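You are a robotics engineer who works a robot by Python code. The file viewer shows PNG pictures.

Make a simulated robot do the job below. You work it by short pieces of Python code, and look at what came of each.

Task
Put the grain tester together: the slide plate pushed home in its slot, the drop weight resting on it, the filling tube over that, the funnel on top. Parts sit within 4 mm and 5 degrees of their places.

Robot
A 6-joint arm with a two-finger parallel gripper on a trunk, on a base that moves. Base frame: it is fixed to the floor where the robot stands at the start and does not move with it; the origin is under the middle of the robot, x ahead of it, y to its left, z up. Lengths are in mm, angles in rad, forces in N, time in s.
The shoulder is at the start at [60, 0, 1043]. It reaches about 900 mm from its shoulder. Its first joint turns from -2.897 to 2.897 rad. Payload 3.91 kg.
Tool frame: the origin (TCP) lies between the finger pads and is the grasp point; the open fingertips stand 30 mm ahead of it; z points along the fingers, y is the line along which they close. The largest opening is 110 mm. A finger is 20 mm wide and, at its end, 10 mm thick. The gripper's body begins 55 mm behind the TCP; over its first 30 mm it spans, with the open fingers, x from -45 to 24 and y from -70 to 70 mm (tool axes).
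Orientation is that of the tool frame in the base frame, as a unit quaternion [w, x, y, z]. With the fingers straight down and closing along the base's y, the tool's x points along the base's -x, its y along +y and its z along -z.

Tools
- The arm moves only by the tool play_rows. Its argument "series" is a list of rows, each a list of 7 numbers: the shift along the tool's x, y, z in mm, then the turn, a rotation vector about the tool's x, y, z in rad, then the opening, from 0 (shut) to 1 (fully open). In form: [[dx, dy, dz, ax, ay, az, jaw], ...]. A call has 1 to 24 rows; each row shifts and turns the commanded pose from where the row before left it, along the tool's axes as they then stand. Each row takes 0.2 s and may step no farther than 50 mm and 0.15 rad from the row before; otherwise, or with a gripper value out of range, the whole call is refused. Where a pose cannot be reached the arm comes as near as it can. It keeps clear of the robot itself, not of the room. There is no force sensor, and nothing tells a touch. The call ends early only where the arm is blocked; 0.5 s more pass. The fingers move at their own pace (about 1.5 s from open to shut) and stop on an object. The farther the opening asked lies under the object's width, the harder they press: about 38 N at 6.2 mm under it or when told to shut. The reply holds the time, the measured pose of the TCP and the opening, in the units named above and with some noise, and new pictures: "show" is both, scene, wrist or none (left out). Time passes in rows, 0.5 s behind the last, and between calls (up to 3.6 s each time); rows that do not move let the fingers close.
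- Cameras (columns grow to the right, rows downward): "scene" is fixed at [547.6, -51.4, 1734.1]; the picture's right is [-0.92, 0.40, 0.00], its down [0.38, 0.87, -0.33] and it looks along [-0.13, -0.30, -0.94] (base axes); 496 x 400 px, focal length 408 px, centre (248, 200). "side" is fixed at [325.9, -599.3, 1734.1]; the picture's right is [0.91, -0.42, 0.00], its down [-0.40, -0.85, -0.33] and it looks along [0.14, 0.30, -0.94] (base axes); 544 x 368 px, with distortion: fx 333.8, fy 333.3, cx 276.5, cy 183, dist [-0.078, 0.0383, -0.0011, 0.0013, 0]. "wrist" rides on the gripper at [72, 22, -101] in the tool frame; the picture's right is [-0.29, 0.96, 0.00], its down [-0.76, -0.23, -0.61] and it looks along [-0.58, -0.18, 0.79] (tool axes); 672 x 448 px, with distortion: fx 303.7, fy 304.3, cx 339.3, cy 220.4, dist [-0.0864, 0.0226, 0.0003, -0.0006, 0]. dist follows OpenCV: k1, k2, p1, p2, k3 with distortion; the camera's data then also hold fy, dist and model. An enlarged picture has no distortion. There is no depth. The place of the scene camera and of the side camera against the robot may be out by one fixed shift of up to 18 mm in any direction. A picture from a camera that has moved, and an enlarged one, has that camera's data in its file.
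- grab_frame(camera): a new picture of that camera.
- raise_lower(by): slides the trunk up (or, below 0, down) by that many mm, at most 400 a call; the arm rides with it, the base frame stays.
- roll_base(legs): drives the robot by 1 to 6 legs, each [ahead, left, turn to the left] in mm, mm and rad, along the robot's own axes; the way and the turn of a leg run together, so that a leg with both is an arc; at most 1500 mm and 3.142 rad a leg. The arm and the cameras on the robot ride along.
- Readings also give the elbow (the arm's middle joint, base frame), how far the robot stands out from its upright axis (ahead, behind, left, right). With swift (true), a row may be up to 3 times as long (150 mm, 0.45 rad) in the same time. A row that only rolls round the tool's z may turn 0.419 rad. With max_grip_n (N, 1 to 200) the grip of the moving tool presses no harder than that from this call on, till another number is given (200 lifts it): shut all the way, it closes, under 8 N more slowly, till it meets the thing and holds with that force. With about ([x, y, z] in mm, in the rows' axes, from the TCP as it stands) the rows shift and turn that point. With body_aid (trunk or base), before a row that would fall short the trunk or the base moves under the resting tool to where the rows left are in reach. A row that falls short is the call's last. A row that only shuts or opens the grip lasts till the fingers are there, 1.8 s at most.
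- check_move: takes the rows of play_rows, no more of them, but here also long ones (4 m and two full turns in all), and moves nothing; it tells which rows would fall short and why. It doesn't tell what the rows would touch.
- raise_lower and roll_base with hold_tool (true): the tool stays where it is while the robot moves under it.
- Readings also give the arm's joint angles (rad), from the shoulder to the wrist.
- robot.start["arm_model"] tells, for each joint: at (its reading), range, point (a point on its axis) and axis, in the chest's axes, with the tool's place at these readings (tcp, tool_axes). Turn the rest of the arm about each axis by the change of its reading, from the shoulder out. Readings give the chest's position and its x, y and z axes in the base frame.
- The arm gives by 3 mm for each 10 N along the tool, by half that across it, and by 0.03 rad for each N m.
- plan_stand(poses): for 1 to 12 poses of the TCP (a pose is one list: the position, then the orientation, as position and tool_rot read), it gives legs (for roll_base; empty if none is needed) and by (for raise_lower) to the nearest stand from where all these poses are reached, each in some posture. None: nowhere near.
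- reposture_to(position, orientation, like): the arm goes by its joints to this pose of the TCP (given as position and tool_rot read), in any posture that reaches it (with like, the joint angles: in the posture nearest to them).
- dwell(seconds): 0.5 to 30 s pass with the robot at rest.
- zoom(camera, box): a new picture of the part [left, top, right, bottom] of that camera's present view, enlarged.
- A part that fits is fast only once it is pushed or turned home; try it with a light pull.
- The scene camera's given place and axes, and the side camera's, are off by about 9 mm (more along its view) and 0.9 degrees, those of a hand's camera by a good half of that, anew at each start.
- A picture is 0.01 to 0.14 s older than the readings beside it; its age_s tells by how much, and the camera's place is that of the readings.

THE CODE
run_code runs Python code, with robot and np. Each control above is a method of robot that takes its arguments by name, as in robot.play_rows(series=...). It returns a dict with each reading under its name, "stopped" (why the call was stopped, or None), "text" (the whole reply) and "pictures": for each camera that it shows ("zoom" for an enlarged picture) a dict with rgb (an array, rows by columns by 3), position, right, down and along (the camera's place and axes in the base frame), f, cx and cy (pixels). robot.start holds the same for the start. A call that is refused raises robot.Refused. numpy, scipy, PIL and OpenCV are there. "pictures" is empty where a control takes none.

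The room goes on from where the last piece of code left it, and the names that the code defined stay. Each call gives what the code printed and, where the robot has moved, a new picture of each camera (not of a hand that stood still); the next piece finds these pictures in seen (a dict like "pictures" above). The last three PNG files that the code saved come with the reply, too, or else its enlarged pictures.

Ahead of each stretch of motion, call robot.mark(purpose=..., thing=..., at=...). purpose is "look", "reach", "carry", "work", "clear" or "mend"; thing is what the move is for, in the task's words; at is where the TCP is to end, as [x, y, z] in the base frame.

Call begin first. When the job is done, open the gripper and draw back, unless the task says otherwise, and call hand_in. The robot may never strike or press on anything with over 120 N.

Request:
begin()

```text
The code runs in /workdir/runs/start0.
time_s: 0.0
position: [162.6, -393.3, 1057.5]
tool_rot: [0.0, 0.0, 1.0, 0.0]
grip_width: 110.2
joint angles: [1.314, 0.351, 0.0, 1.538, 0.0, 1.253, -1.314]
elbow: [83.9, -90.3, 1396.3]
trunk travel left (down, up): [-483.0, 107.0]
robot x, y, heading: [2.1, 1.6, 0.002]
stands out: [296.0, 296.0, 296.0, 464.0]
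chest position: [0.4, -0.1, 1043.6]
chest axes: [[1.0, 0.0, 0.0001], [0.0, 1.0, 0.0004], [-0.0001, -0.0004, 1.0]]
at 0 s; pictures: scene, wrist, side
```

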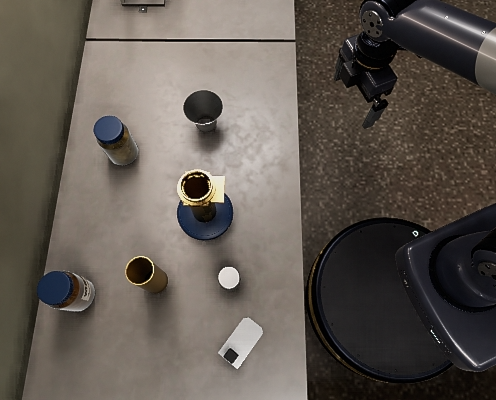

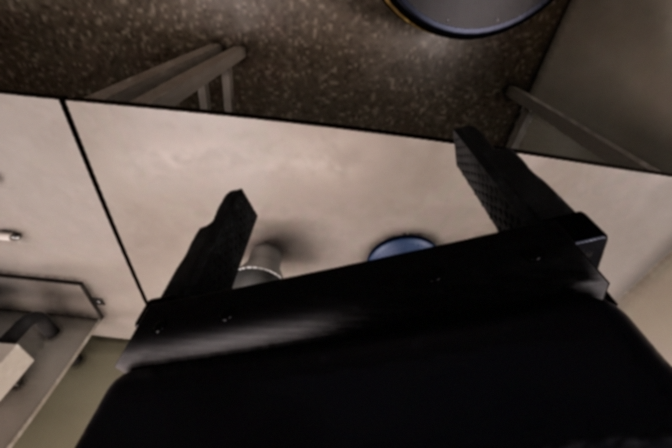

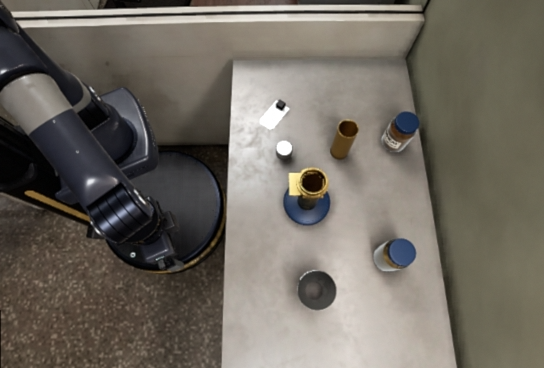

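```python
import json
from PIL import Image
print({k:(v if k!='pictures' else list(v.keys())) for k,v in robot.start.items()})
for k,v in robot.start['pictures'].items():
    print(k,{a:b for a,b in v.items() if a!='rgb'})
def save(p,name):
    Image.fromarray(p['rgb']).save(name)
z1=robot.zoom(camera='scene',box=[160,150,260,250])['pictures']['zoom']; save(z1,'z1.png')
z2=robot.zoom(camera='side',box=[265,150,345,230])['pictures']['zoom']; save(z2,'z2.png')
z3=robot.zoom(camera='scene',box=[190,290,290,390])['pictures']['zoom']; save(z3,'z3.png')
print(z1['rgb'].shape,{a:b for a,b in z1.items() if a!='rgb'})
```

```text
{'stopped': None, 'text': 'time_s: 0.0\nposition: [162.6, -393.3, 1057.5]\ntool_rot: [0.0, 0.0, 1.0, 0.0]\ngrip_width: 110.2\njoint angles: [1.314, 0.351, 0.0, 1.538, 0.0, 1.253, -1.314]\nelbow: [83.9, -90.3, 1396.3]\ntrunk travel left (down, up): [-483.0, 107.0]\nrobot x, y, heading: [2.1, 1.6, 0.002]\nstands out: [296.0, 296.0, 296.0, 464.0]\nchest position: [0.4, -0.1, 1043.6]\nchest axes: [[1.0, 0.0, 0.0001], [0.0, 1.0, 0.0004], [-0.0001, -0.0004, 1.0]]', 'time_s': 0.0, 'position': [162.6, -393.3, 1057.5], 'tool_rot': [0.0, 0.0, 1.0, 0.0], 'grip_width': 110.2, 'joint angles': [1.314, 0.351, 0.0, 1.538, 0.0, 1.253, -1.314], 'elbow': [83.9, -90.3, 1396.3], 'trunk travel left (down, up)': [-483.0, 107.0], 'robot x, y, heading': [2.1, 1.6, 0.002], 'stands out': [296.0, 296.0, 296.0, 464.0], 'chest position': [0.4, -0.1, 1043.6], 'chest axes': [[1.0, 0.0, 0.0001], [0.0, 1.0, 0.0004], [-0.0001, -0.0004, 1.0]], 'pictures': ['scene', 'wrist', 'side'], 'arm_model': {'at': [1.31458, 0.34994, 0.0, 1.53764, -0.00017, 1.25402, -1.31458], 'range': [[-2.86234, 2.86234], [-1.46608, 2.05949], [0.0, 0.0], [0.03491, 2.6529], [-2.86234, 2.86234], [-2.00713, 2.00713], [-3.00197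, 3.00197]], 'point': [[60.1, 0.3, -165.5], [60.1, 0.4, 0.2], [69.6, -35.8, 102.7], [84.6, -93.0, 352.4], [108.1, -182.8, 290.4], [163.1, -392.8, 219.3], [163.1, -392.9, 149.3]], 'axis': [[-0.0001, -0.0004, -1.0], [0.9674, 0.2534, -0.0002], [0.0, 0.0, 0.0], [0.9674, 0.2534, -0.0002], [0.2408, -0.9193, -0.3112], [0.9673, 0.2535, -0.0003], [-0.0002, -0.0004, -1.0]], 'slides': [False, False, False, False, False, False, False], 'tcp': [163.1, -392.9, 14.3], 'tool_axes': [[-1.0, 0.0001, 0.0002], [0.0001, 1.0, -0.0004], [-0.0002, -0.0004, -1.0]]}}
scene {'position': array([ 547.6,  -51.4, 1734.1]), 'right': array([-0.9175,  0.3977,  0.    ]), 'down': array([ 0.3753,  0.866 , -0.3305]), 'along': array([-0.1314, -0.3032, -0.9438]), 'f': 407.9, 'cx': 248.0, 'cy': 200.0, 'age_s': 0.08}
wrist {'position': array([  91.3, -371.8, 1157.3]), 'right': array([ 2.905e-01,  9.569e-01, -5.000e-04]), 'down': array([ 0.7599, -0.2303,  0.6079]), 'along': array([ 0.5816, -0.177 , -0.794 ]), 'f': 303.7, 'cx': 339.3, 'cy': 220.4, 'fy': 304.3, 'dist': array([-0.0864,  0.0226,  0.0003, -0.0006,  0.    ]), 'model': 'radial', 'age_s': 0.049}
side {'position': array([ 325.9, -599.3, 1734.1]), 'right': array([ 0.9068, -0.4216,  0.    ]), 'down': array([-0.3975, -0.8549, -0.3332]), 'along': array([ 0.1405,  0.3021, -0.9429]), 'f': 333.8, 'cx': 276.5, 'cy': 183.0, 'fy': 333.3, 'dist': array([-0.078 ,  0.0383, -0.0011,  0.0013,  0.    ]), 'model': 'radial', 'age_s': 0.104}
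(400, 496, 3) {'position': array([ 547.6,  -51.4, 1734.1]), 'right': array([-0.9175,  0.3977,  0.    ]), 'down': array([ 0.3753,  0.866 , -0.3305]), 'along': array([-0.1314, -0.3032, -0.9438]), 'f': 1631.5, 'cx': 400.0, 'cy': 200.0, 'age_s': 0.08}
at 0 s; pictures: z1.png, z2.png, z3.png
```

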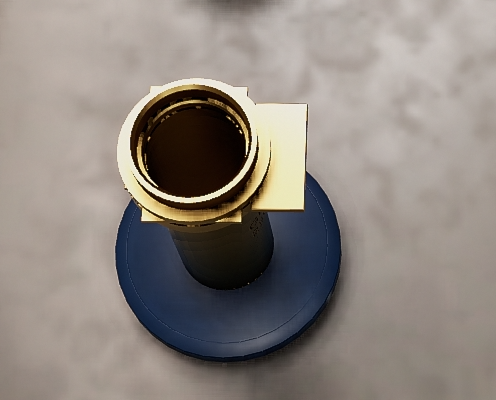

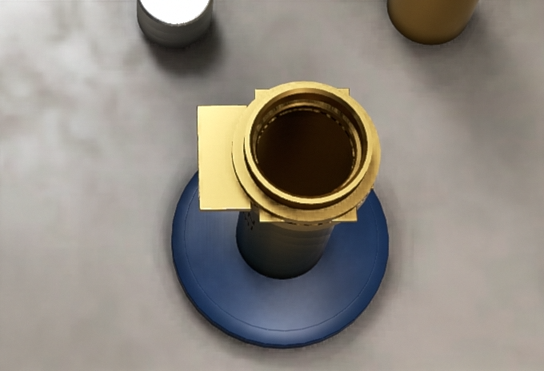

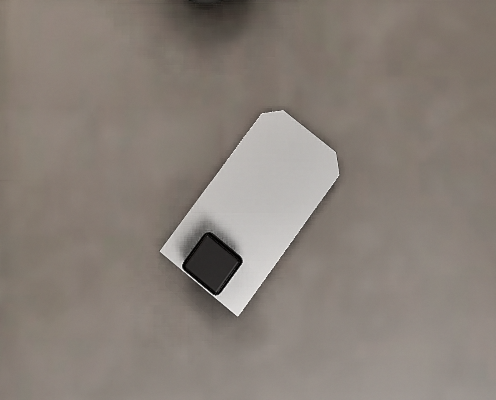

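```python
Z={}
def zz(name,cam,box,up=2):
    p=robot.zoom(camera=cam,box=box)['pictures']['zoom']; Z[name]=p
    im=Image.fromarray(p['rgb']); im=im.resize((im.width*up,im.height*up),Image.BICUBIC); im.save(name+'.png')
    print(name,p['rgb'].shape,p['f'],p['cx'],p['cy'])
    return p
zz('sc_top','scene',[160,155,243,222])
zz('sd_top','side',[268,155,359,216])
zz('sd_plate','side',[235,92,326,168])
```

```text
sc_top (400, 496, 3) 2435.0 525.6 268.7
sd_top (371, 544, 3) 1986.2 50.5 170.3
sd_plate (371, 544, 3) 1617.0 252.8 444.1
at 0 s; pictures: sc_top.png, sd_top.png, sd_plate.png
```

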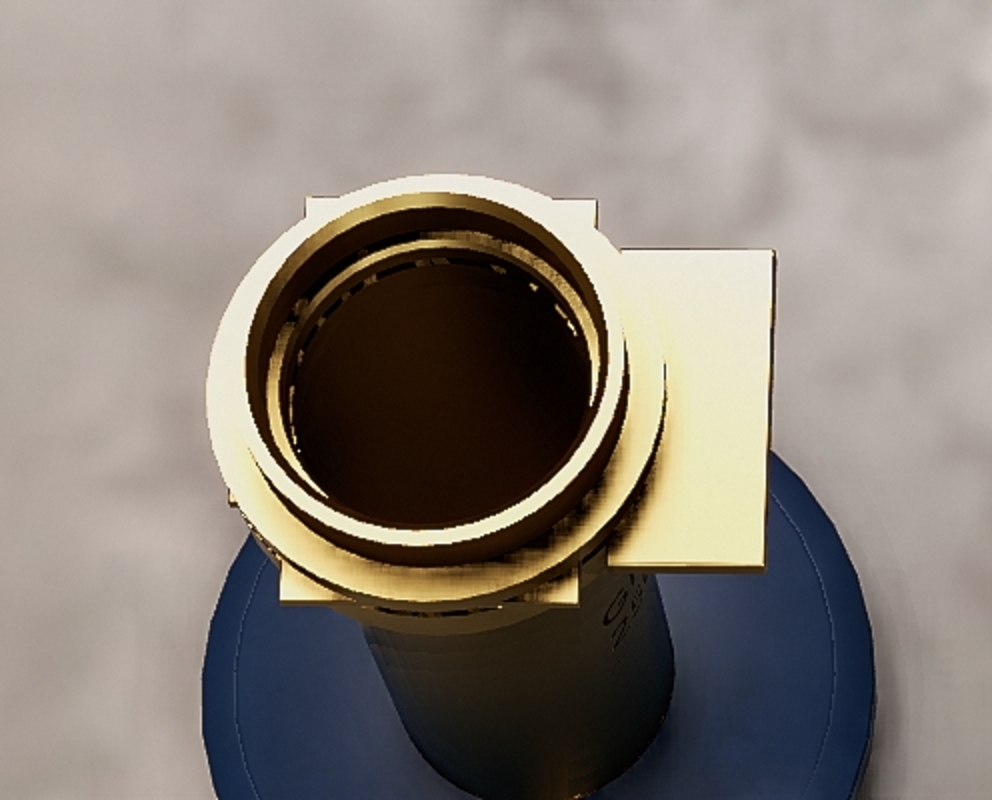

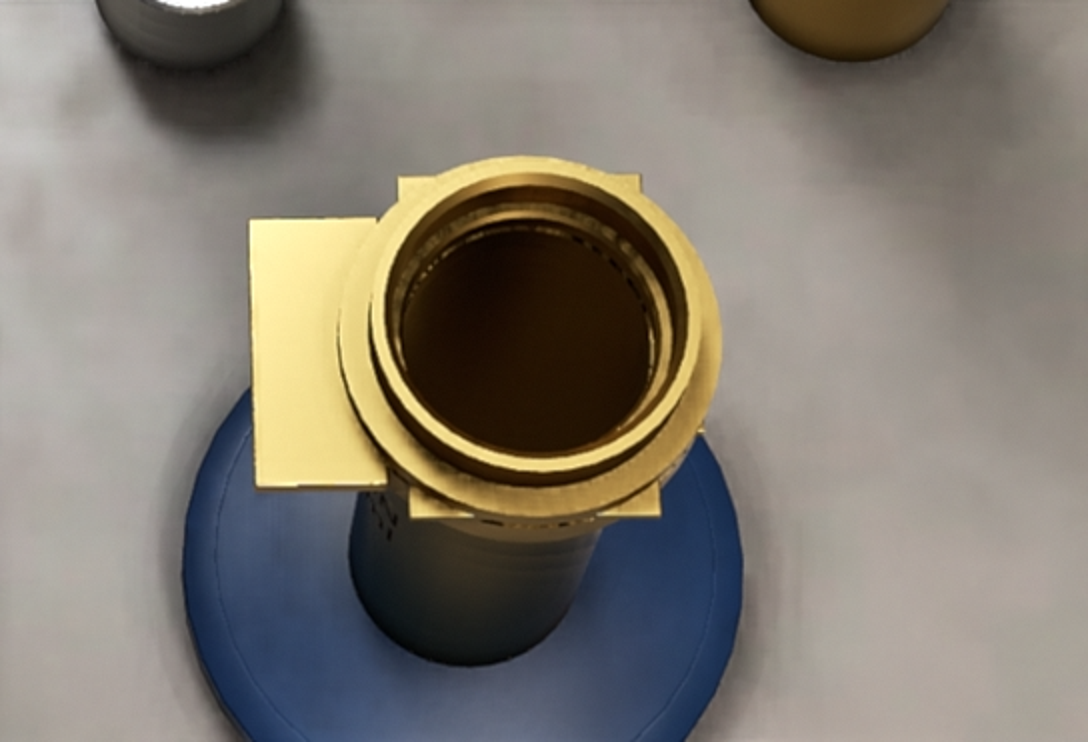

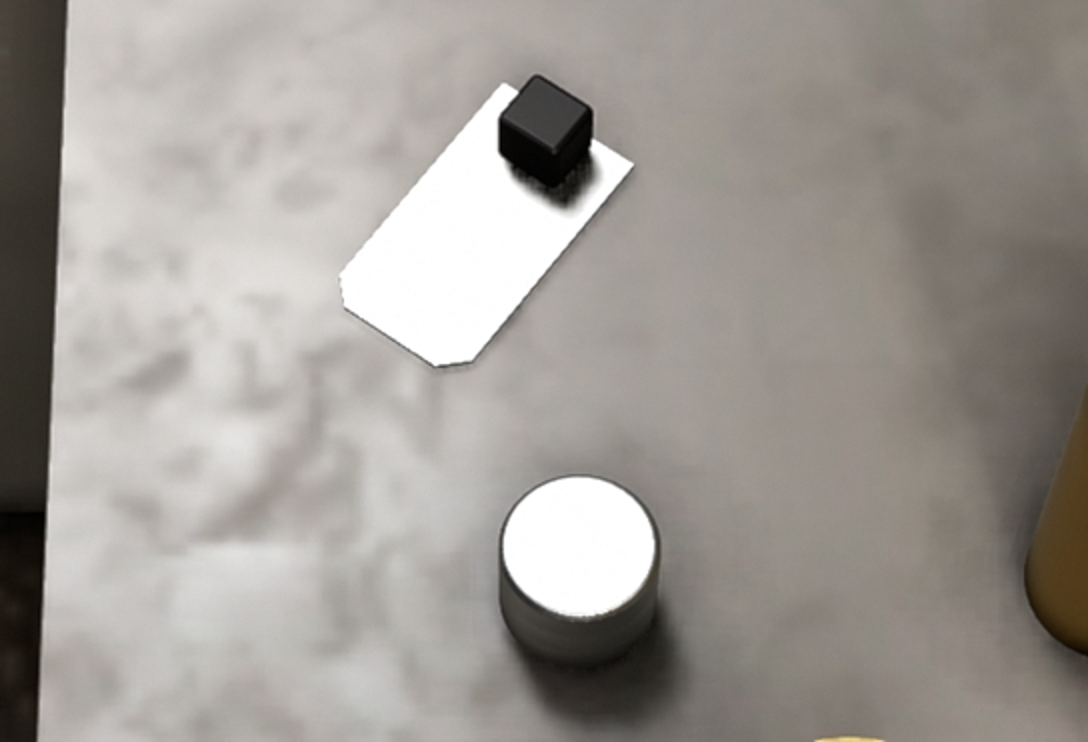

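```python
zz('sc_tube','scene',[105,240,188,307])
zz('sd_tube','side',[300,108,391,169])
zz('sc_w','scene',[190,245,273,312])
```

```text
sc_tube (400, 496, 3) 2435.0 854.0 -238.8
sd_tube (371, 544, 3) 1969.7 -138.6 450.7
sc_w (400, 496, 3) 2435.0 346.5 -268.7
at 0 s; pictures: sc_tube.png, sd_tube.png, sc_w.png
```

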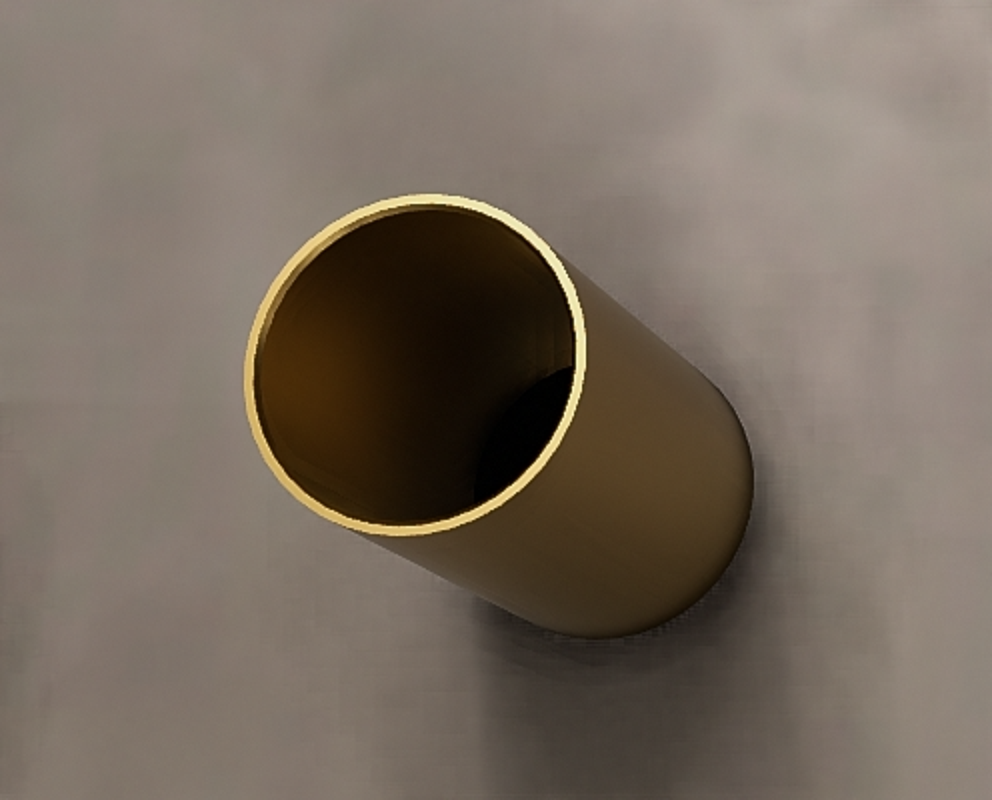

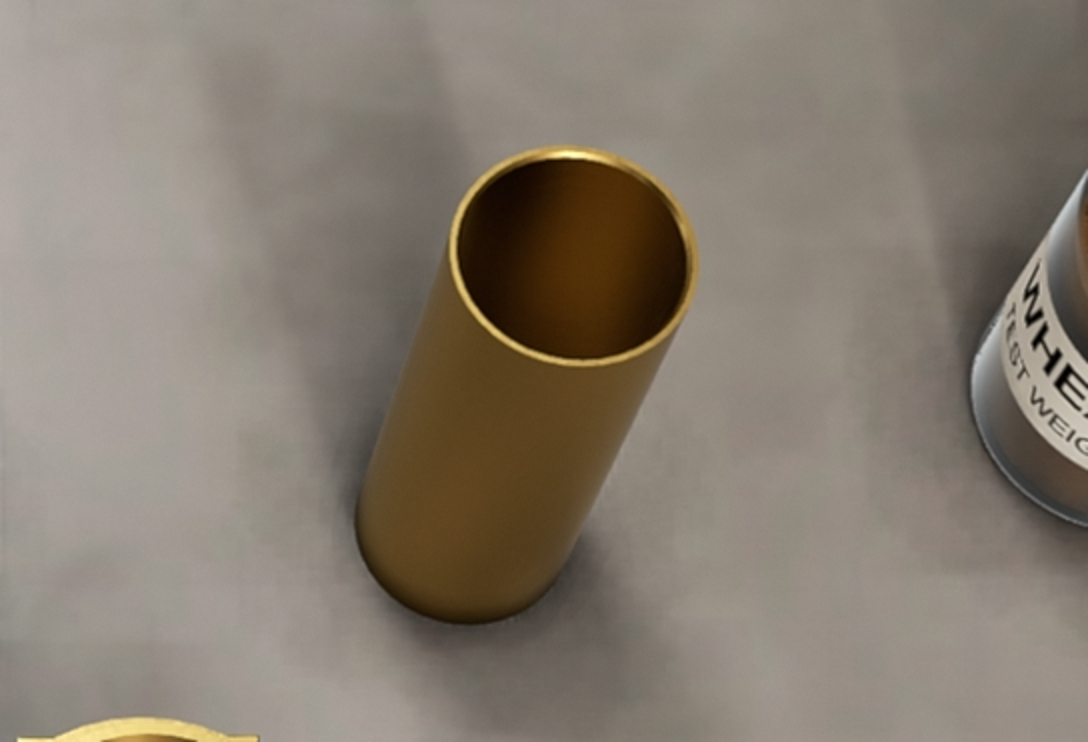

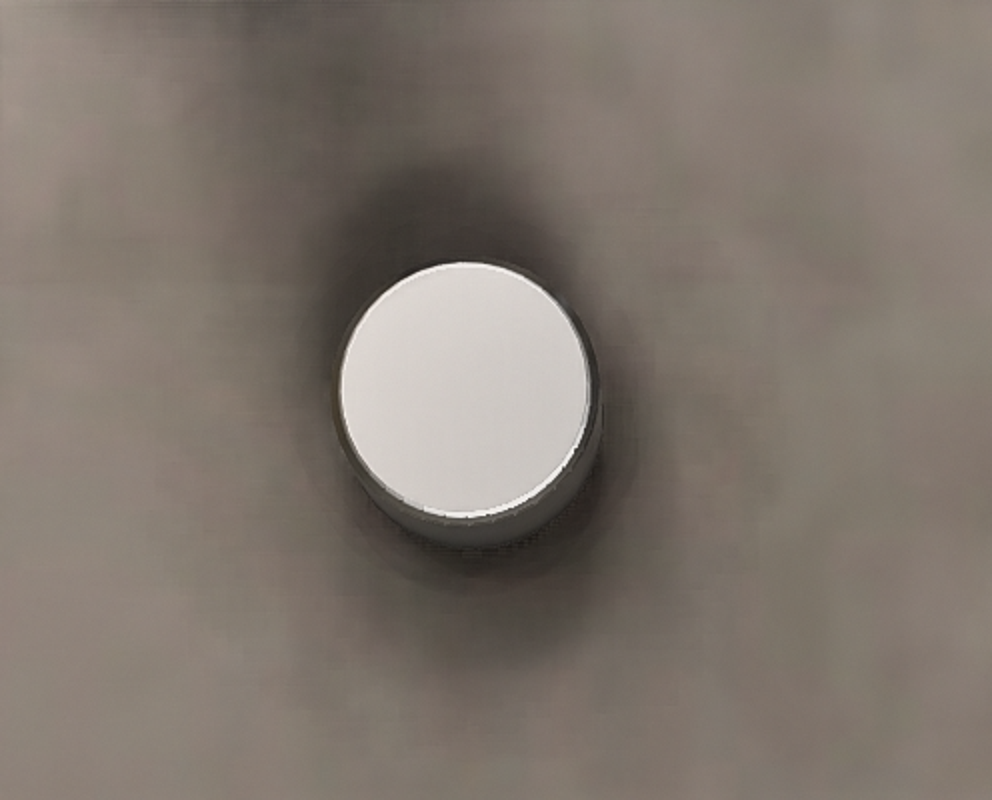

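```python
zz('sc_fun','scene',[162,80,245,147])
zz('sd_fun','side',[272,258,363,319])
zz('sc_plate','scene',[200,310,283,377])
```

```text
sc_fun (400, 496, 3) 2435.0 513.7 716.4
sd_fun (371, 544, 3) 1960.9 27.6 -443.2
sc_plate (400, 496, 3) 2435.0 286.8 -656.7
at 0 s; pictures: sc_fun.png, sd_fun.png, sc_plate.png
```

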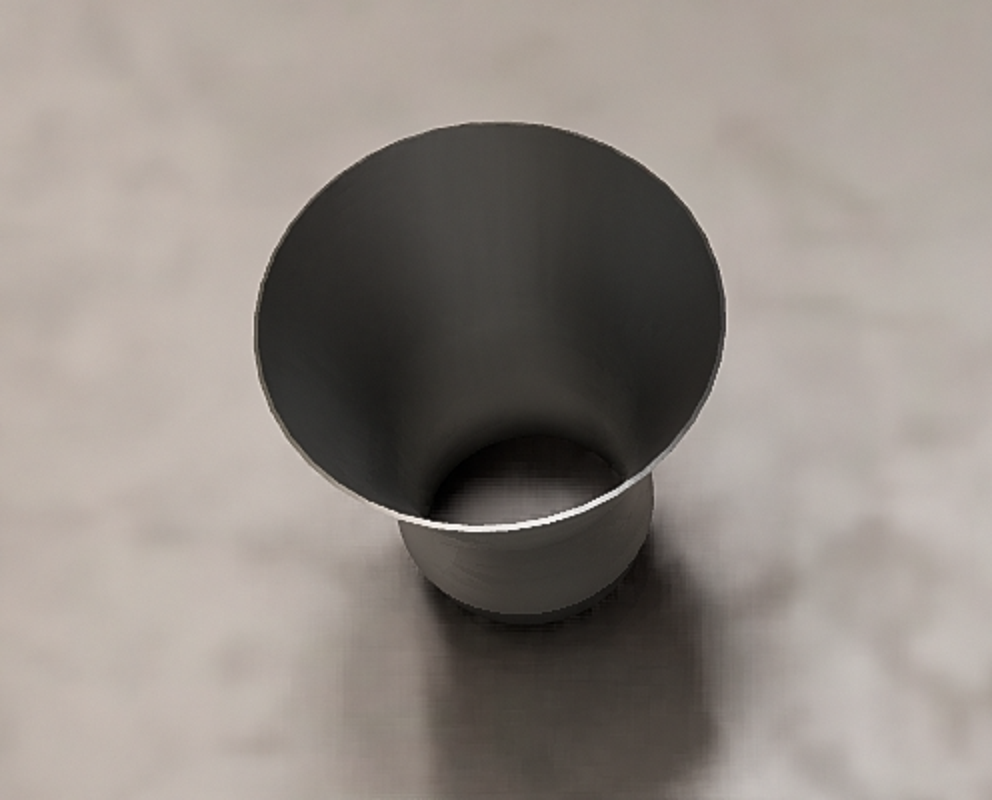

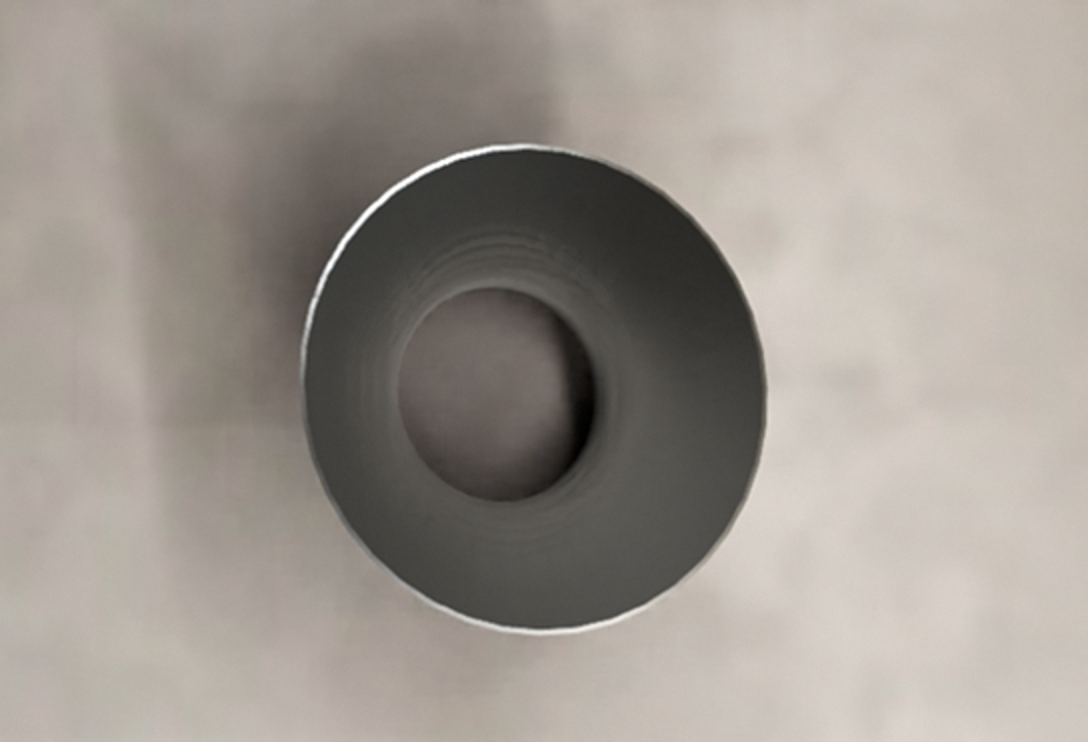

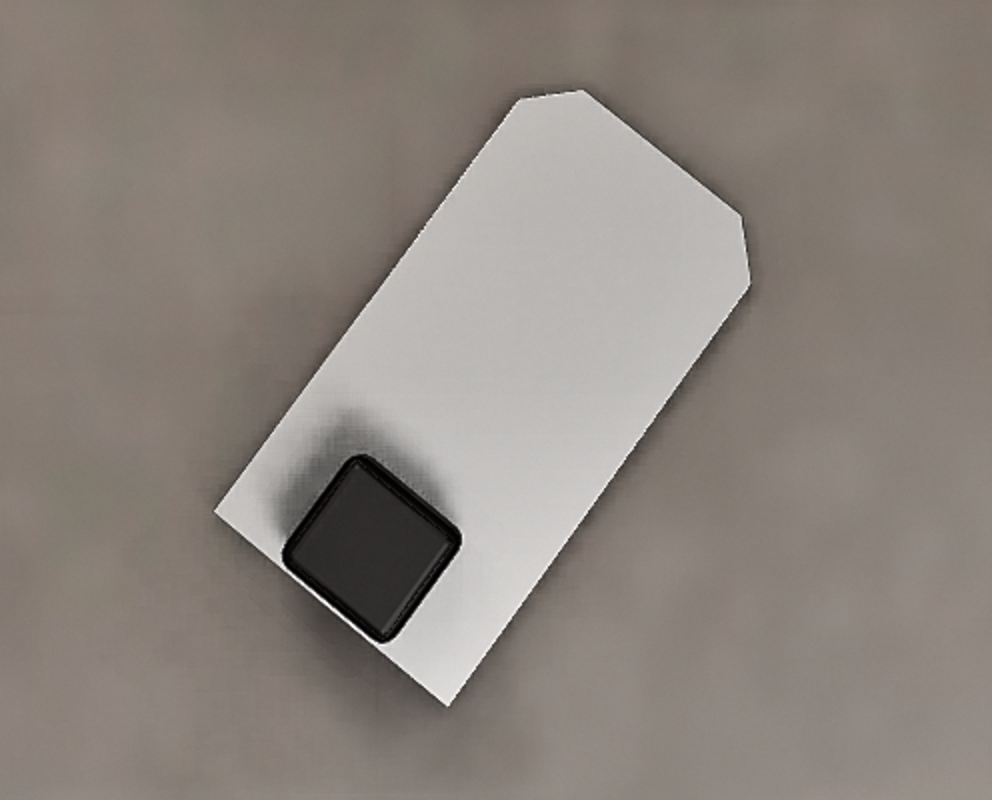

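```python
import cv2
from scipy.spatial.transform import Rotation as Rot
from scipy.optimize import least_squares
np.set_printoptions(precision=2,suppress=True,linewidth=150)
def ray(p,u,v):
    if 'dist' in p and p.get('dist') is not None:
        K=np.array([[p['f'],0,p['cx']],[0,p.get('fy',p['f']),p['cy']],[0,0,1.]])
        x,y=cv2.undistortPoints(np.array([[[u,v]]],float),K,np.array(p['dist'],float))[0,0]
    else:
        x=(u-p['cx'])/p['f']; y=(v-p['cy'])/p.get('fy',p['f'])
    d=np.array(p['right'])*x+np.array(p['down'])*y+np.array(p['along'])
    return np.array(p['position'],float),d/np.linalg.norm(d)
def tri(obs):
    A=np.zeros((3,3));b=np.zeros(3);R=[]
    for p,u,v in obs:
        o,d=ray(p,u,v);M=np.eye(3)-np.outer(d,d);A+=M;b+=M@o;R.append((o,M))
    X=np.linalg.solve(A,b)
    return X,[round(float(np.linalg.norm(M@(X-o))),1) for o,M in R]
def T(n1,a,n2,b):
    return tri([(Z[n1],a[0]/2,a[1]/2),(Z[n2],b[0]/2,b[1]/2)])
C={
'pl_b1':('sc_plate',(214,511),'sd_plate',(634,164)),
'pl_b2':('sc_plate',(448,707),'sd_plate',(503,83)),
'pl_s1':('sc_plate',(519,99),'sd_plate',(473,361)),
'pl_f1':('sc_plate',(583,90),'sd_plate',(437,366)),
'pl_f2':('sc_plate',(741,216),'sd_plate',(344,307)),
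'pl_s2':('sc_plate',(751,284),'sd_plate',(339,277)),
'knob':('sc_plate',(371,549),'sd_plate',(546,113)),
'wt':('sc_w',(465,389),'sd_plate',(579,546)),
'ledge1':('sc_top',(775,250),'sd_top',(255,486)),
'ledge2':('sc_top',(766,566),'sd_top',(248,220)),
'c1':('sc_top',(597,199),'sd_top',(409,516)),
'c2':('sc_top',(579,602),'sd_top',(398,177)),
'c3':('sc_top',(306,197),'sd_top',(661,515)),
'c4':('sc_top',(280,600),'sd_top',(641,174)),
'tube':('sc_tube',(415,365),'sd_tube',(574,256)),
'fun':('sc_fun',(490,326),'sd_fun',(534,389)),
}
P={}
for k,v in C.items():
    P[k],e=T(*v);print(k,P[k],e)
```

```text
pl_b1 [621.69 -60.35 755.05] [3.8, 3.8]
pl_b2 [594.37 -11.29 755.03] [3.6, 3.6]
pl_s1 [ 539.21 -106.04  753.34] [3.5, 3.5]
pl_f1 [ 527.21 -102.65  753.51] [3.5, 3.5]
pl_f2 [508.14 -68.96 754.11] [2.9, 2.9]
pl_s2 [511.48 -56.9  753.01] [3.0, 3.0]
knob [595.92 -42.63 778.94] [3.7, 3.7]
wt [ 534.38 -199.88  790.11] [3.0, 3.0]
ledge1 [ 460.58 -382.63  923.83] [2.1, 2.1]
ledge2 [ 485.18 -327.37  924.83] [2.4, 2.4]
c1 [ 486.64 -403.28  927.16] [2.2, 2.2]
c2 [ 518.21 -333.18  928.31] [2.7, 2.7]
c3 [ 534.98 -425.25  926.11] [2.8, 2.8]
c4 [ 566.34 -354.7   927.86] [3.1, 3.1]
tube [ 698.78 -268.78  900.5 ] [3.9, 3.9]
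fun [ 429.02 -622.02  824.58] [2.5, 2.5]
at 0 s; pictures: none, as the robot has not moved
```

```python
def onz(p,u,v,z):
    o,d=ray(p,u,v); return o+d*(z-o[2])/d[2]
def proj(p,X):
    X=np.atleast_2d(X)-np.array(p['position'])
    M=np.array([p['right'],p['down'],p['along']]);c=X@M.T
    x=c[:,0]/c[:,2];y=c[:,1]/c[:,2]
    if p.get('dist') is not None:
        k1,k2,p1,p2,k3=p['dist'];r2=x*x+y*y;g=1+k1*r2+k2*r2**2+k3*r2**3
        x,y=x*g+2*p1*x*y+p2*(r2+2*x*x),y*g+p1*(r2+2*y*y)+2*p2*x*y
    return np.c_[p['cx']+p['f']*x,p['cy']+p.get('fy',p['f'])*y]
def circfit(Q):
    Q=np.array(Q)[:,:2];A=np.c_[2*Q,np.ones(len(Q))];s=np.linalg.lstsq(A,(Q**2).sum(1),rcond=None)[0]
    return s[:2],np.sqrt(s[2]+s[0]**2+s[1]**2)
def cf(n,pts,z):
    c,r=circfit([onz(Z[n],u/2,v/2,z) for u,v in pts]);return c,round(r,2)
print('tube out',cf('sc_tube',[(245,380),(430,194),(587,345),(400,536)],900.5),cf('sd_tube',[(449,250),(565,146),(699,262),(585,366)],900.5))
print('tube in',cf('sc_tube',[(258,380),(430,208),(575,345),(400,525)],900.5))
print('tube bottom',cf('sc_tube',[(754,485),(598,639),(715,590),(735,408)],752),cf('sd_tube',[(356,520),(470,624),(392,596),(550,590)],752))
print('weight',cf('sc_w',[(335,390),(465,259),(599,390),(465,523)],789),cf('sd_plate',[(499,548),(580,474),(660,548),(580,622)],789))
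print('funnel',cf('sc_fun',[(254,330),(500,121),(727,318),(485,532)],824.5),cf('sd_fun',[(301,375),(522,144),(768,395),(545,635)],824.5))
for z in (935,940,945,950):
    print(z,'collar out',cf('sc_top',[(629,360),(440,546),(565,495),(300,505)],z),cf('sd_top',[(371,315),(540,472),(702,315),(430,430)],z))
    print(z,'collar in',cf('sc_top',[(246,362),(440,192),(611,360),(430,530)],z),cf('sd_top',[(384,315),(535,172),(690,315),(540,458)],z))
print('disc',cf('sc_top',[(206,395),(665,385),(430,600)],933),cf('sd_top',[(339,335),(722,340),(535,514)],933))
w0=robot.start['pictures']['wrist']
zz('w0a','wrist',[140,170,320,330]); zz('w0b','wrist',[420,110,620,270])
zz('sc_g','scene',[320,30,420,140])
```

```text
tube out (array([ 694.82, -267.29]), np.float64(29.18)) (array([ 702.85, -269.58]), np.float64(29.6))
tube in (array([ 694.83, -266.97]), np.float64(27.05))
tube bottom (array([ 693.39, -265.5 ]), np.float64(28.71)) (array([ 702.01, -271.19]), np.float64(29.42))
weight (array([ 531.29, -198.58]), np.float64(25.36)) (array([ 537.36, -201.01]), np.float64(26.08))
funnel (array([ 426.34, -621.51]), np.float64(50.85)) (array([ 431.89, -622.21]), np.float64(51.52))
935 collar out (array([ 523.25, -381.55]), np.float64(34.63)) (array([ 532.04, -377.03]), np.float64(35.37))
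935 collar in (array([ 523.72, -382.27]), np.float64(32.05)) (array([ 532.14, -376.94]), np.float64(32.62))
940 collar out (array([ 523.4 , -379.48]), np.float64(34.41)) (array([ 530.75, -378.42]), np.float64(35.15))
940 collar in (array([ 523.87, -380.2 ]), np.float64(31.85)) (array([ 530.85, -378.33]), np.float64(32.41))
945 collar out (array([ 523.55, -377.42]), np.float64(34.2)) (array([ 529.46, -379.81]), np.float64(34.93))
945 collar in (array([ 524.02, -378.13]), np.float64(31.65)) (array([ 529.56, -379.72]), np.float64(32.21))
950 collar out (array([ 523.71, -375.35]), np.float64(33.98)) (array([ 528.17, -381.2 ]), np.float64(34.7))
950 collar in (array([ 524.17, -376.06]), np.float64(31.45)) (array([ 528.27, -381.11]), np.float64(32.01))
disc (array([ 524.1 , -378.42]), np.float64(40.42)) (array([ 529.55, -379.34]), np.float64(40.98))
w0a (448, 672, 3) 817.3 642.1 140.4
w0b (448, 672, 3) 793.4 -165.1 309.8
sc_g (400, 496, 3) 1483.1 -195.6 618.2
at 0 s; pictures: w0a.png, w0b.png, sc_g.png
```

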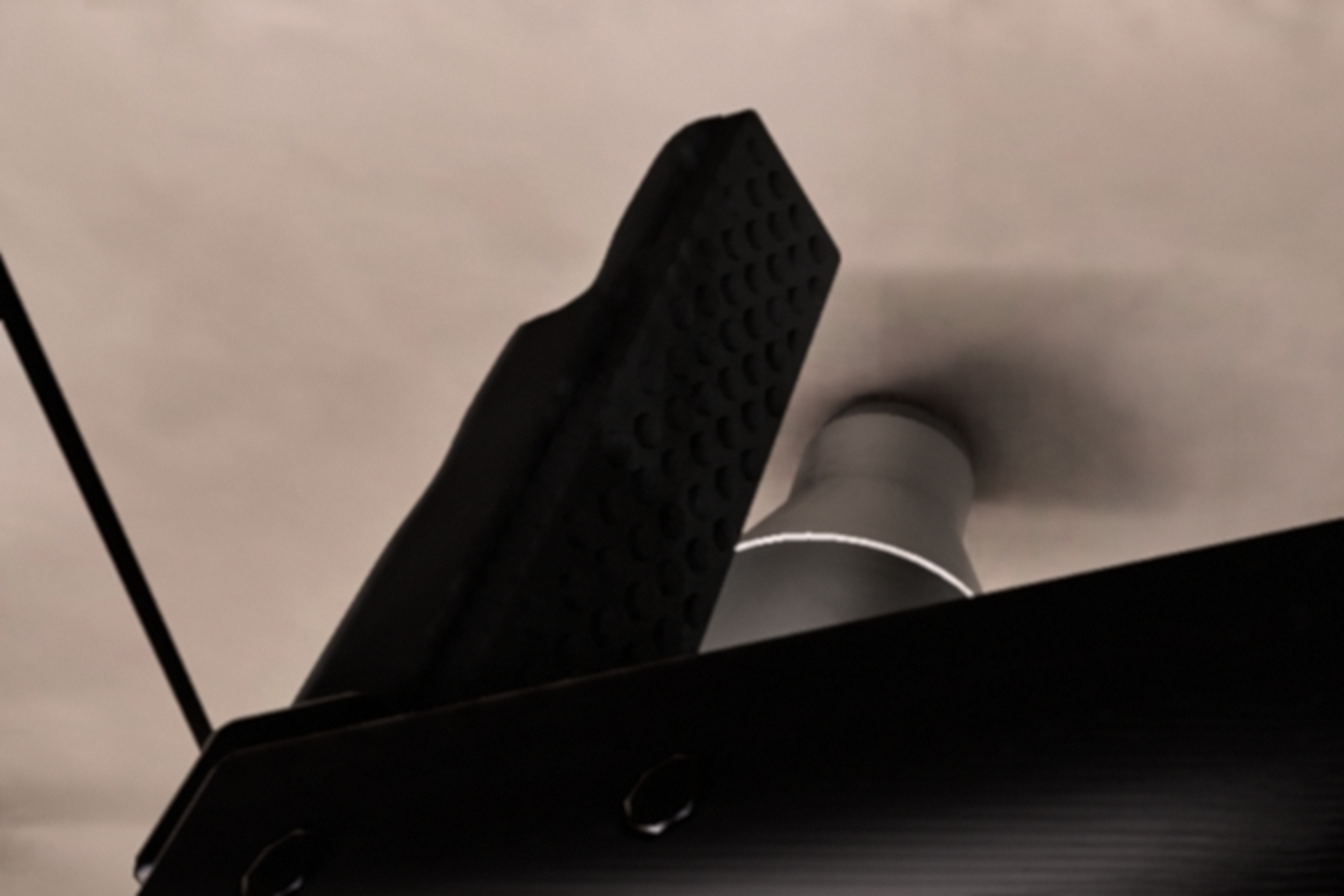

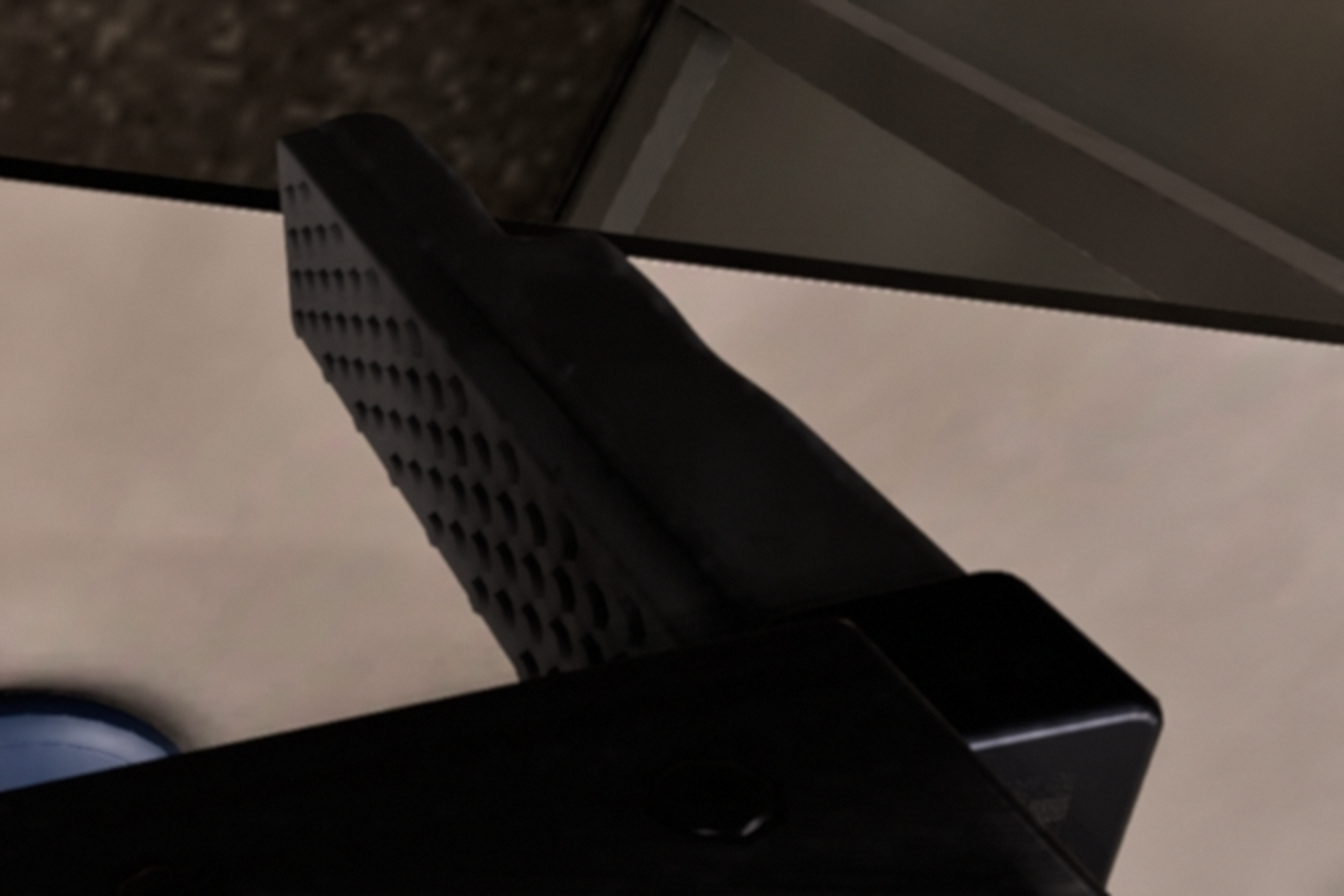

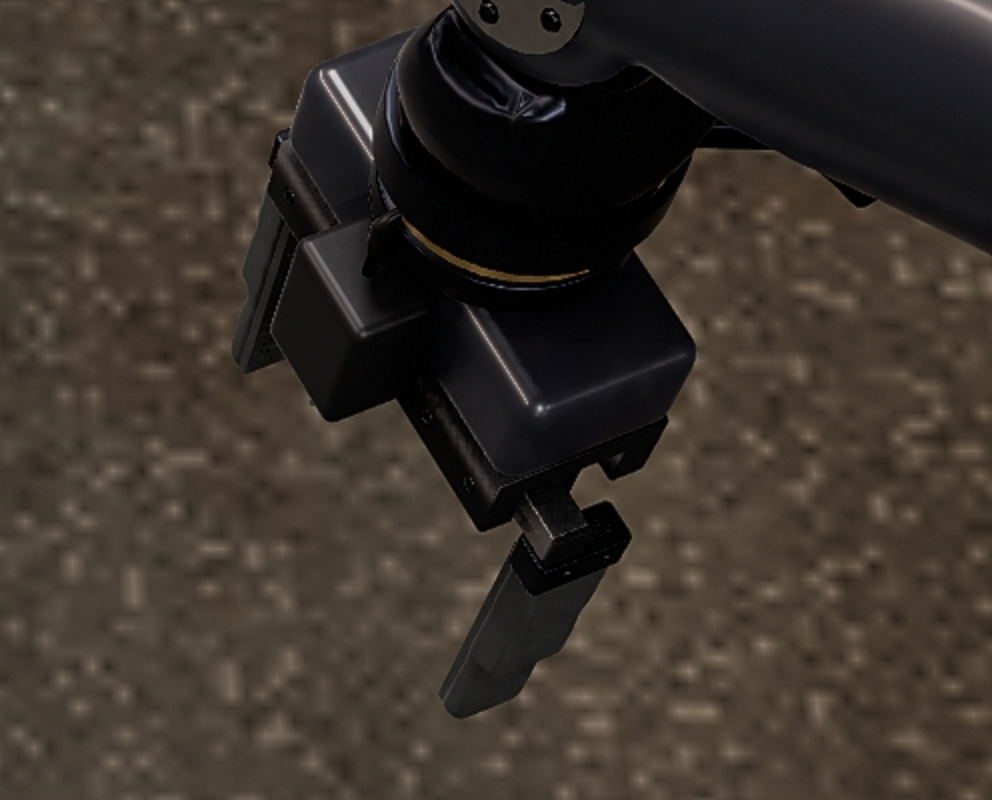

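```python
from scipy.interpolate import CubicSpline, PchipInterpolator
D0=np.diag([-1.,1,-1])
def RR(yaw,tilt=0.):
    # yaw deg about z; tilt deg: fingers lean toward heading
    return Rot.from_euler('z',yaw,degrees=True).as_matrix()@Rot.from_euler('y',-tilt,degrees=True).as_matrix()@D0
def q2R(q): return Rot.from_quat([q[1],q[2],q[3],q[0]]).as_matrix()
def R2q(R):
    x,y,z,w=Rot.from_matrix(R).as_quat(); return [float(w),float(x),float(y),float(z)]
cmd={'p':np.array(robot.start['position'],float),'yaw':0.,'tilt':0.,'jaw':1.0}
def mkrows(states):
    p=cmd['p'];R=RR(cmd['yaw'],cmd['tilt']);rows=[]
    for s in states:
        p2=np.array(s[:3]);R2=RR(s[3],s[4])
        rows.append([float(a) for a in list(R.T@(p2-p))+list(Rot.from_matrix(R.T@R2).as_rotvec())+[min(1,max(0,s[5]))]])
        p,R=p2,R2
    return rows
def cur(): return np.r_[cmd['p'],cmd['yaw'],cmd['tilt'],cmd['jaw']]
def path(wps,v=42.,w=8.,ease=True):
    W=np.array([cur()]+[np.array(x,float) for x in wps])
    d=np.maximum(np.linalg.norm(np.diff(W[:,:3],axis=0),axis=1)/v,np.linalg.norm(np.diff(W[:,3:5],axis=0),axis=1)/w)
    t=np.r_[0,np.cumsum(np.maximum(d,1e-3))]
    f=PchipInterpolator(t,W) if len(W)>2 else (lambda s:W[0]+np.outer(np.atleast_1d(s)/t[-1],W[1]-W[0]))
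    tt=np.linspace(0,t[-1],600);X=f(tt)
    ds=np.maximum(np.linalg.norm(np.diff(X[:,:3],axis=0),axis=1)/v,np.linalg.norm(np.diff(X[:,3:5],axis=0),axis=1)/w)+1e-9
    S=np.r_[0,np.cumsum(ds)];L=S[-1]
    if ease and L>1.2:
        n=int(np.ceil(L+1.0));wt=np.ones(n);wt[0]=wt[-1]=0.5
    else:
        n=max(1,int(np.ceil(L)));wt=np.ones(n)
    s=np.cumsum(wt)/wt.sum()*L
    out=f(np.interp(s,S,tt));out[-1]=W[-1]
    return [np.array(o) for o in out]
LOG=[]
def play(states,**kw):
    r=None
    for i in range(0,len(states),24):
        ch=states[i:i+24]
        r=robot.play_rows(series=mkrows(ch),**kw)
        s=ch[-1];cmd.update(p=np.array(s[:3],float),yaw=float(s[3]),tilt=float(s[4]),jaw=float(s[5]))
        LOG.append(r)
        if r['stopped']: print('STOPPED',r['stopped'],r['text']);break
    rep(r);return r
def rep(r):
    R=q2R(r['tool_rot']);Rc=RR(cmd['yaw'],cmd['tilt'])
    print('t',r['time_s'],'pos',r['position'],'cmd',cmd['p'],'err',np.array(r['position'])-cmd['p'],'rot err(deg,base)',np.degrees(Rot.from_matrix(R@Rc.T).as_rotvec()),'grip',r['grip_width'],'trunk',r.get('trunk travel left (down, up)'),'q',r['joint angles'],'base',r.get('robot x, y, heading'))
def chk(states):
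    r=robot.check_move(series=mkrows(states));print(r['text'])
R0=q2R(robot.start['tool_rot']);p0=np.array(robot.start['position'])
for sy in(-55,55):
    for sx in(10,-10):
        X=p0+R0@np.array([sx,sy,30.]);print(sx,sy,proj(Z['w0a' if sy<0 else 'w0b'],X)*2)
chk([[440,-310,1050,-40,0,1],[596,-42,880,-151,0,1],[596,-42,788,-151,0,1],[596,-42,880,-151,0,1],[400,-320,960,-24,0,1],[470,-354,960,-24,0,1]])
chk([[699,-269,950,-24,0,1],[699,-269,880,-24,0,1]])
chk([[526,-379,1120,-24,0,1],[526,-379,1200,-24,0,1]])
print([onz(robot.start['pictures']['scene'],u,v,752) for u,v in [(296,60),(303,250),(306,390)]])
print([onz(robot.start['pictures']['scene'],u,v,752) for u,v in [(122,150),(75,292)]])
```

```text
10 -55 [[690.17 122.92]]
-10 -55 [[790.28 285.71]]
10 55 [[266.46 141.13]]
-10 55 [[282.24 346.66]]
every row is in reach
would fall short: row 1 (row 1: joint 3 at its end (1 is at the shoulder); short by 4.0 mm and 0.0 rad; another posture of the arm reaches the last pose; with body_aid the robot looks for a place from which the rows are in reach)
would fall short: row 2 (row 2: joint 5 at its end (1 is at the shoulder); short by 11.0 mm and 0.0 rad; the last pose is in reach with the trunk moved by 50.0 mm; with body_aid the robot looks for a place from which the rows are in reach)
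[array([ 112.14, -706.2 ,  752.  ]), array([ 338.96, -194.5 ,  752.  ]), array([469.72,  88.82, 752.  ])]
[array([ 662.86, -630.04,  752.  ]), array([ 877.8 , -318.11,  752.  ])]
at 0 s; pictures: scene, wrist, side
```

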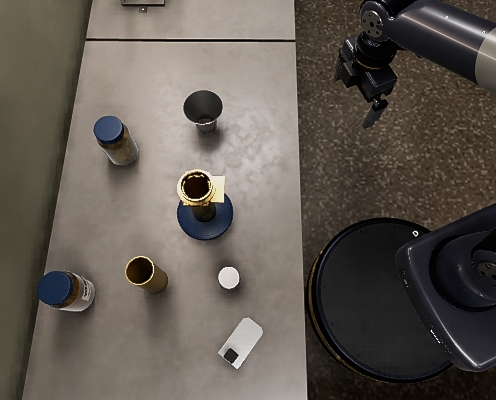

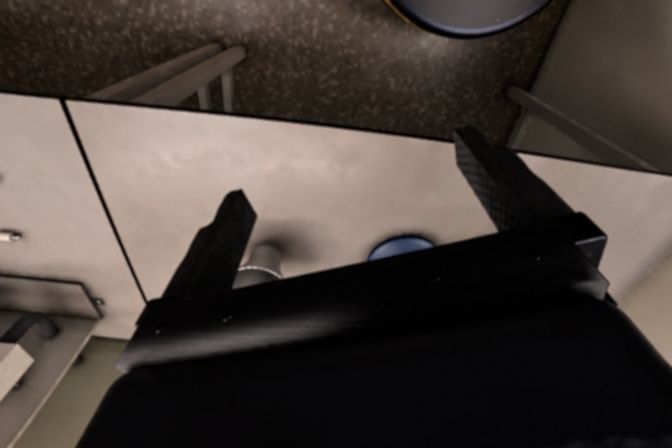

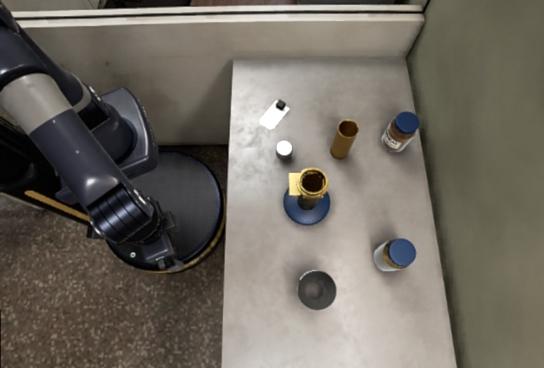

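```python
sd0=robot.start['pictures']['side'];sc0=robot.start['pictures']['scene']
e1,e2=onz(sd0,234,60,752),onz(sd0,405,58,752);print(e1,e2)
n=np.array([-(e2-e1)[1],(e2-e1)[0],0]);n/=np.linalg.norm(n);print('knob to wall',n,(e1-P['knob'])@n)
robot.mark(purpose='reach',thing='slide plate',at=[596,-42,788])
r=play(path([[445,-315,1035,-45,0,1]]),show='wrist')
V={}
def snap(name):
    r=robot.grab_frame(camera='wrist');V[name]=r;return r
r=snap('v1');print(r.keys());print({a:b for a,b in r['pictures']['wrist'].items() if a!='rgb'})
```

```text
[532.02 210.71 752.  ] [1105.22  -41.63  752.  ]
knob to wall [0.4  0.92 0.  ] 206.12080903655703
t 2.7 pos [446.5, -314.3, 1034.5] cmd [ 445. -315. 1035.] err [ 1.5  0.7 -0.5] rot err(deg,base) [ 0.04  0.11 -0.03] grip 110.2 trunk [-483.0, 107.0] q [0.684, 0.606, 0.0, 1.237, 0.0, 1.299, 0.103] base [2.1, 1.6, 0.002]
dict_keys(['stopped', 'text', 'taken', 'pictures'])
{'position': array([ 411.4, -249.7, 1135.3]), 'right': array([ 0.88,  0.47, -0.  ]), 'down': array([ 0.37, -0.7 ,  0.61]), 'along': array([ 0.28, -0.54, -0.8 ]), 'f': 303.7, 'cx': 339.3, 'cy': 220.4, 'fy': 304.3, 'dist': array([-0.09,  0.02,  0.  , -0.  ,  0.  ]), 'model': 'radial', 'age_s': 0.05}
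at 3 s; pictures: scene, wrist, side
```

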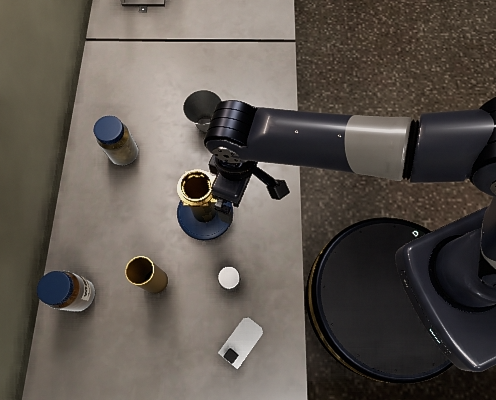

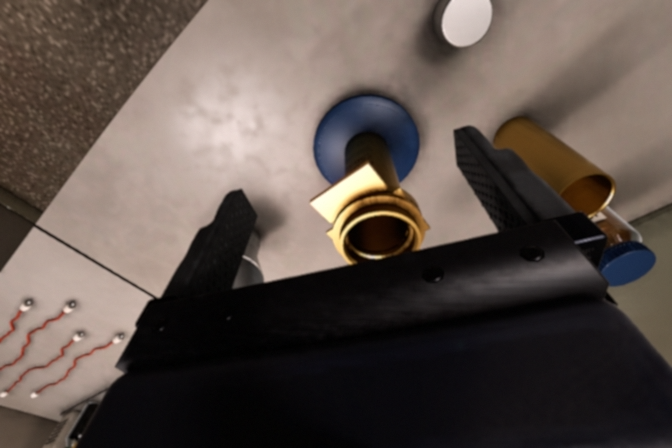

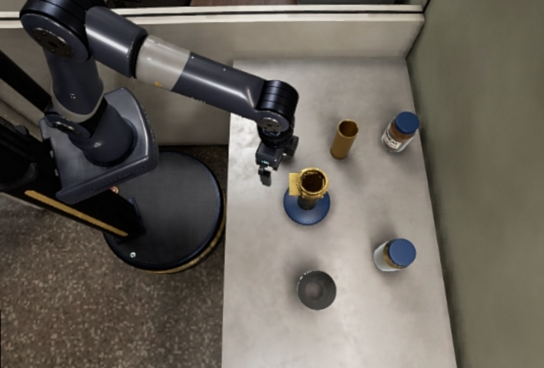

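```python
zz('v1_top','wrist',[295,155,445,265])
zz('v1_w','wrist',[410,0,522,75])
zz('v1_tube','wrist',[480,105,660,290])
for k in ['v1_top','v1_w','v1_tube']: print(Z[k]['position'].tolist(),Z[k]['along'].tolist(),Z[k]['right'].tolist())
```

```text
v1_top (448, 672, 3) 1222.4 209.6 266.5
v1_w (448, 672, 3) 1567.3 -356.4 1215.7
v1_tube (448, 672, 3) 678.8 -167.4 280.1
[411.4, -249.7, 1135.3] [0.2835, -0.5361, -0.7952] [0.8832, 0.469, -0.0013]
[411.4, -249.7, 1135.3] [0.2835, -0.5361, -0.7952] [0.8832, 0.469, -0.0013]
[411.4, -249.7, 1135.3] [0.2835, -0.5361, -0.7952] [0.8832, 0.469, -0.0013]
at 3 s; pictures: v1_top.png, v1_w.png, v1_tube.png
```

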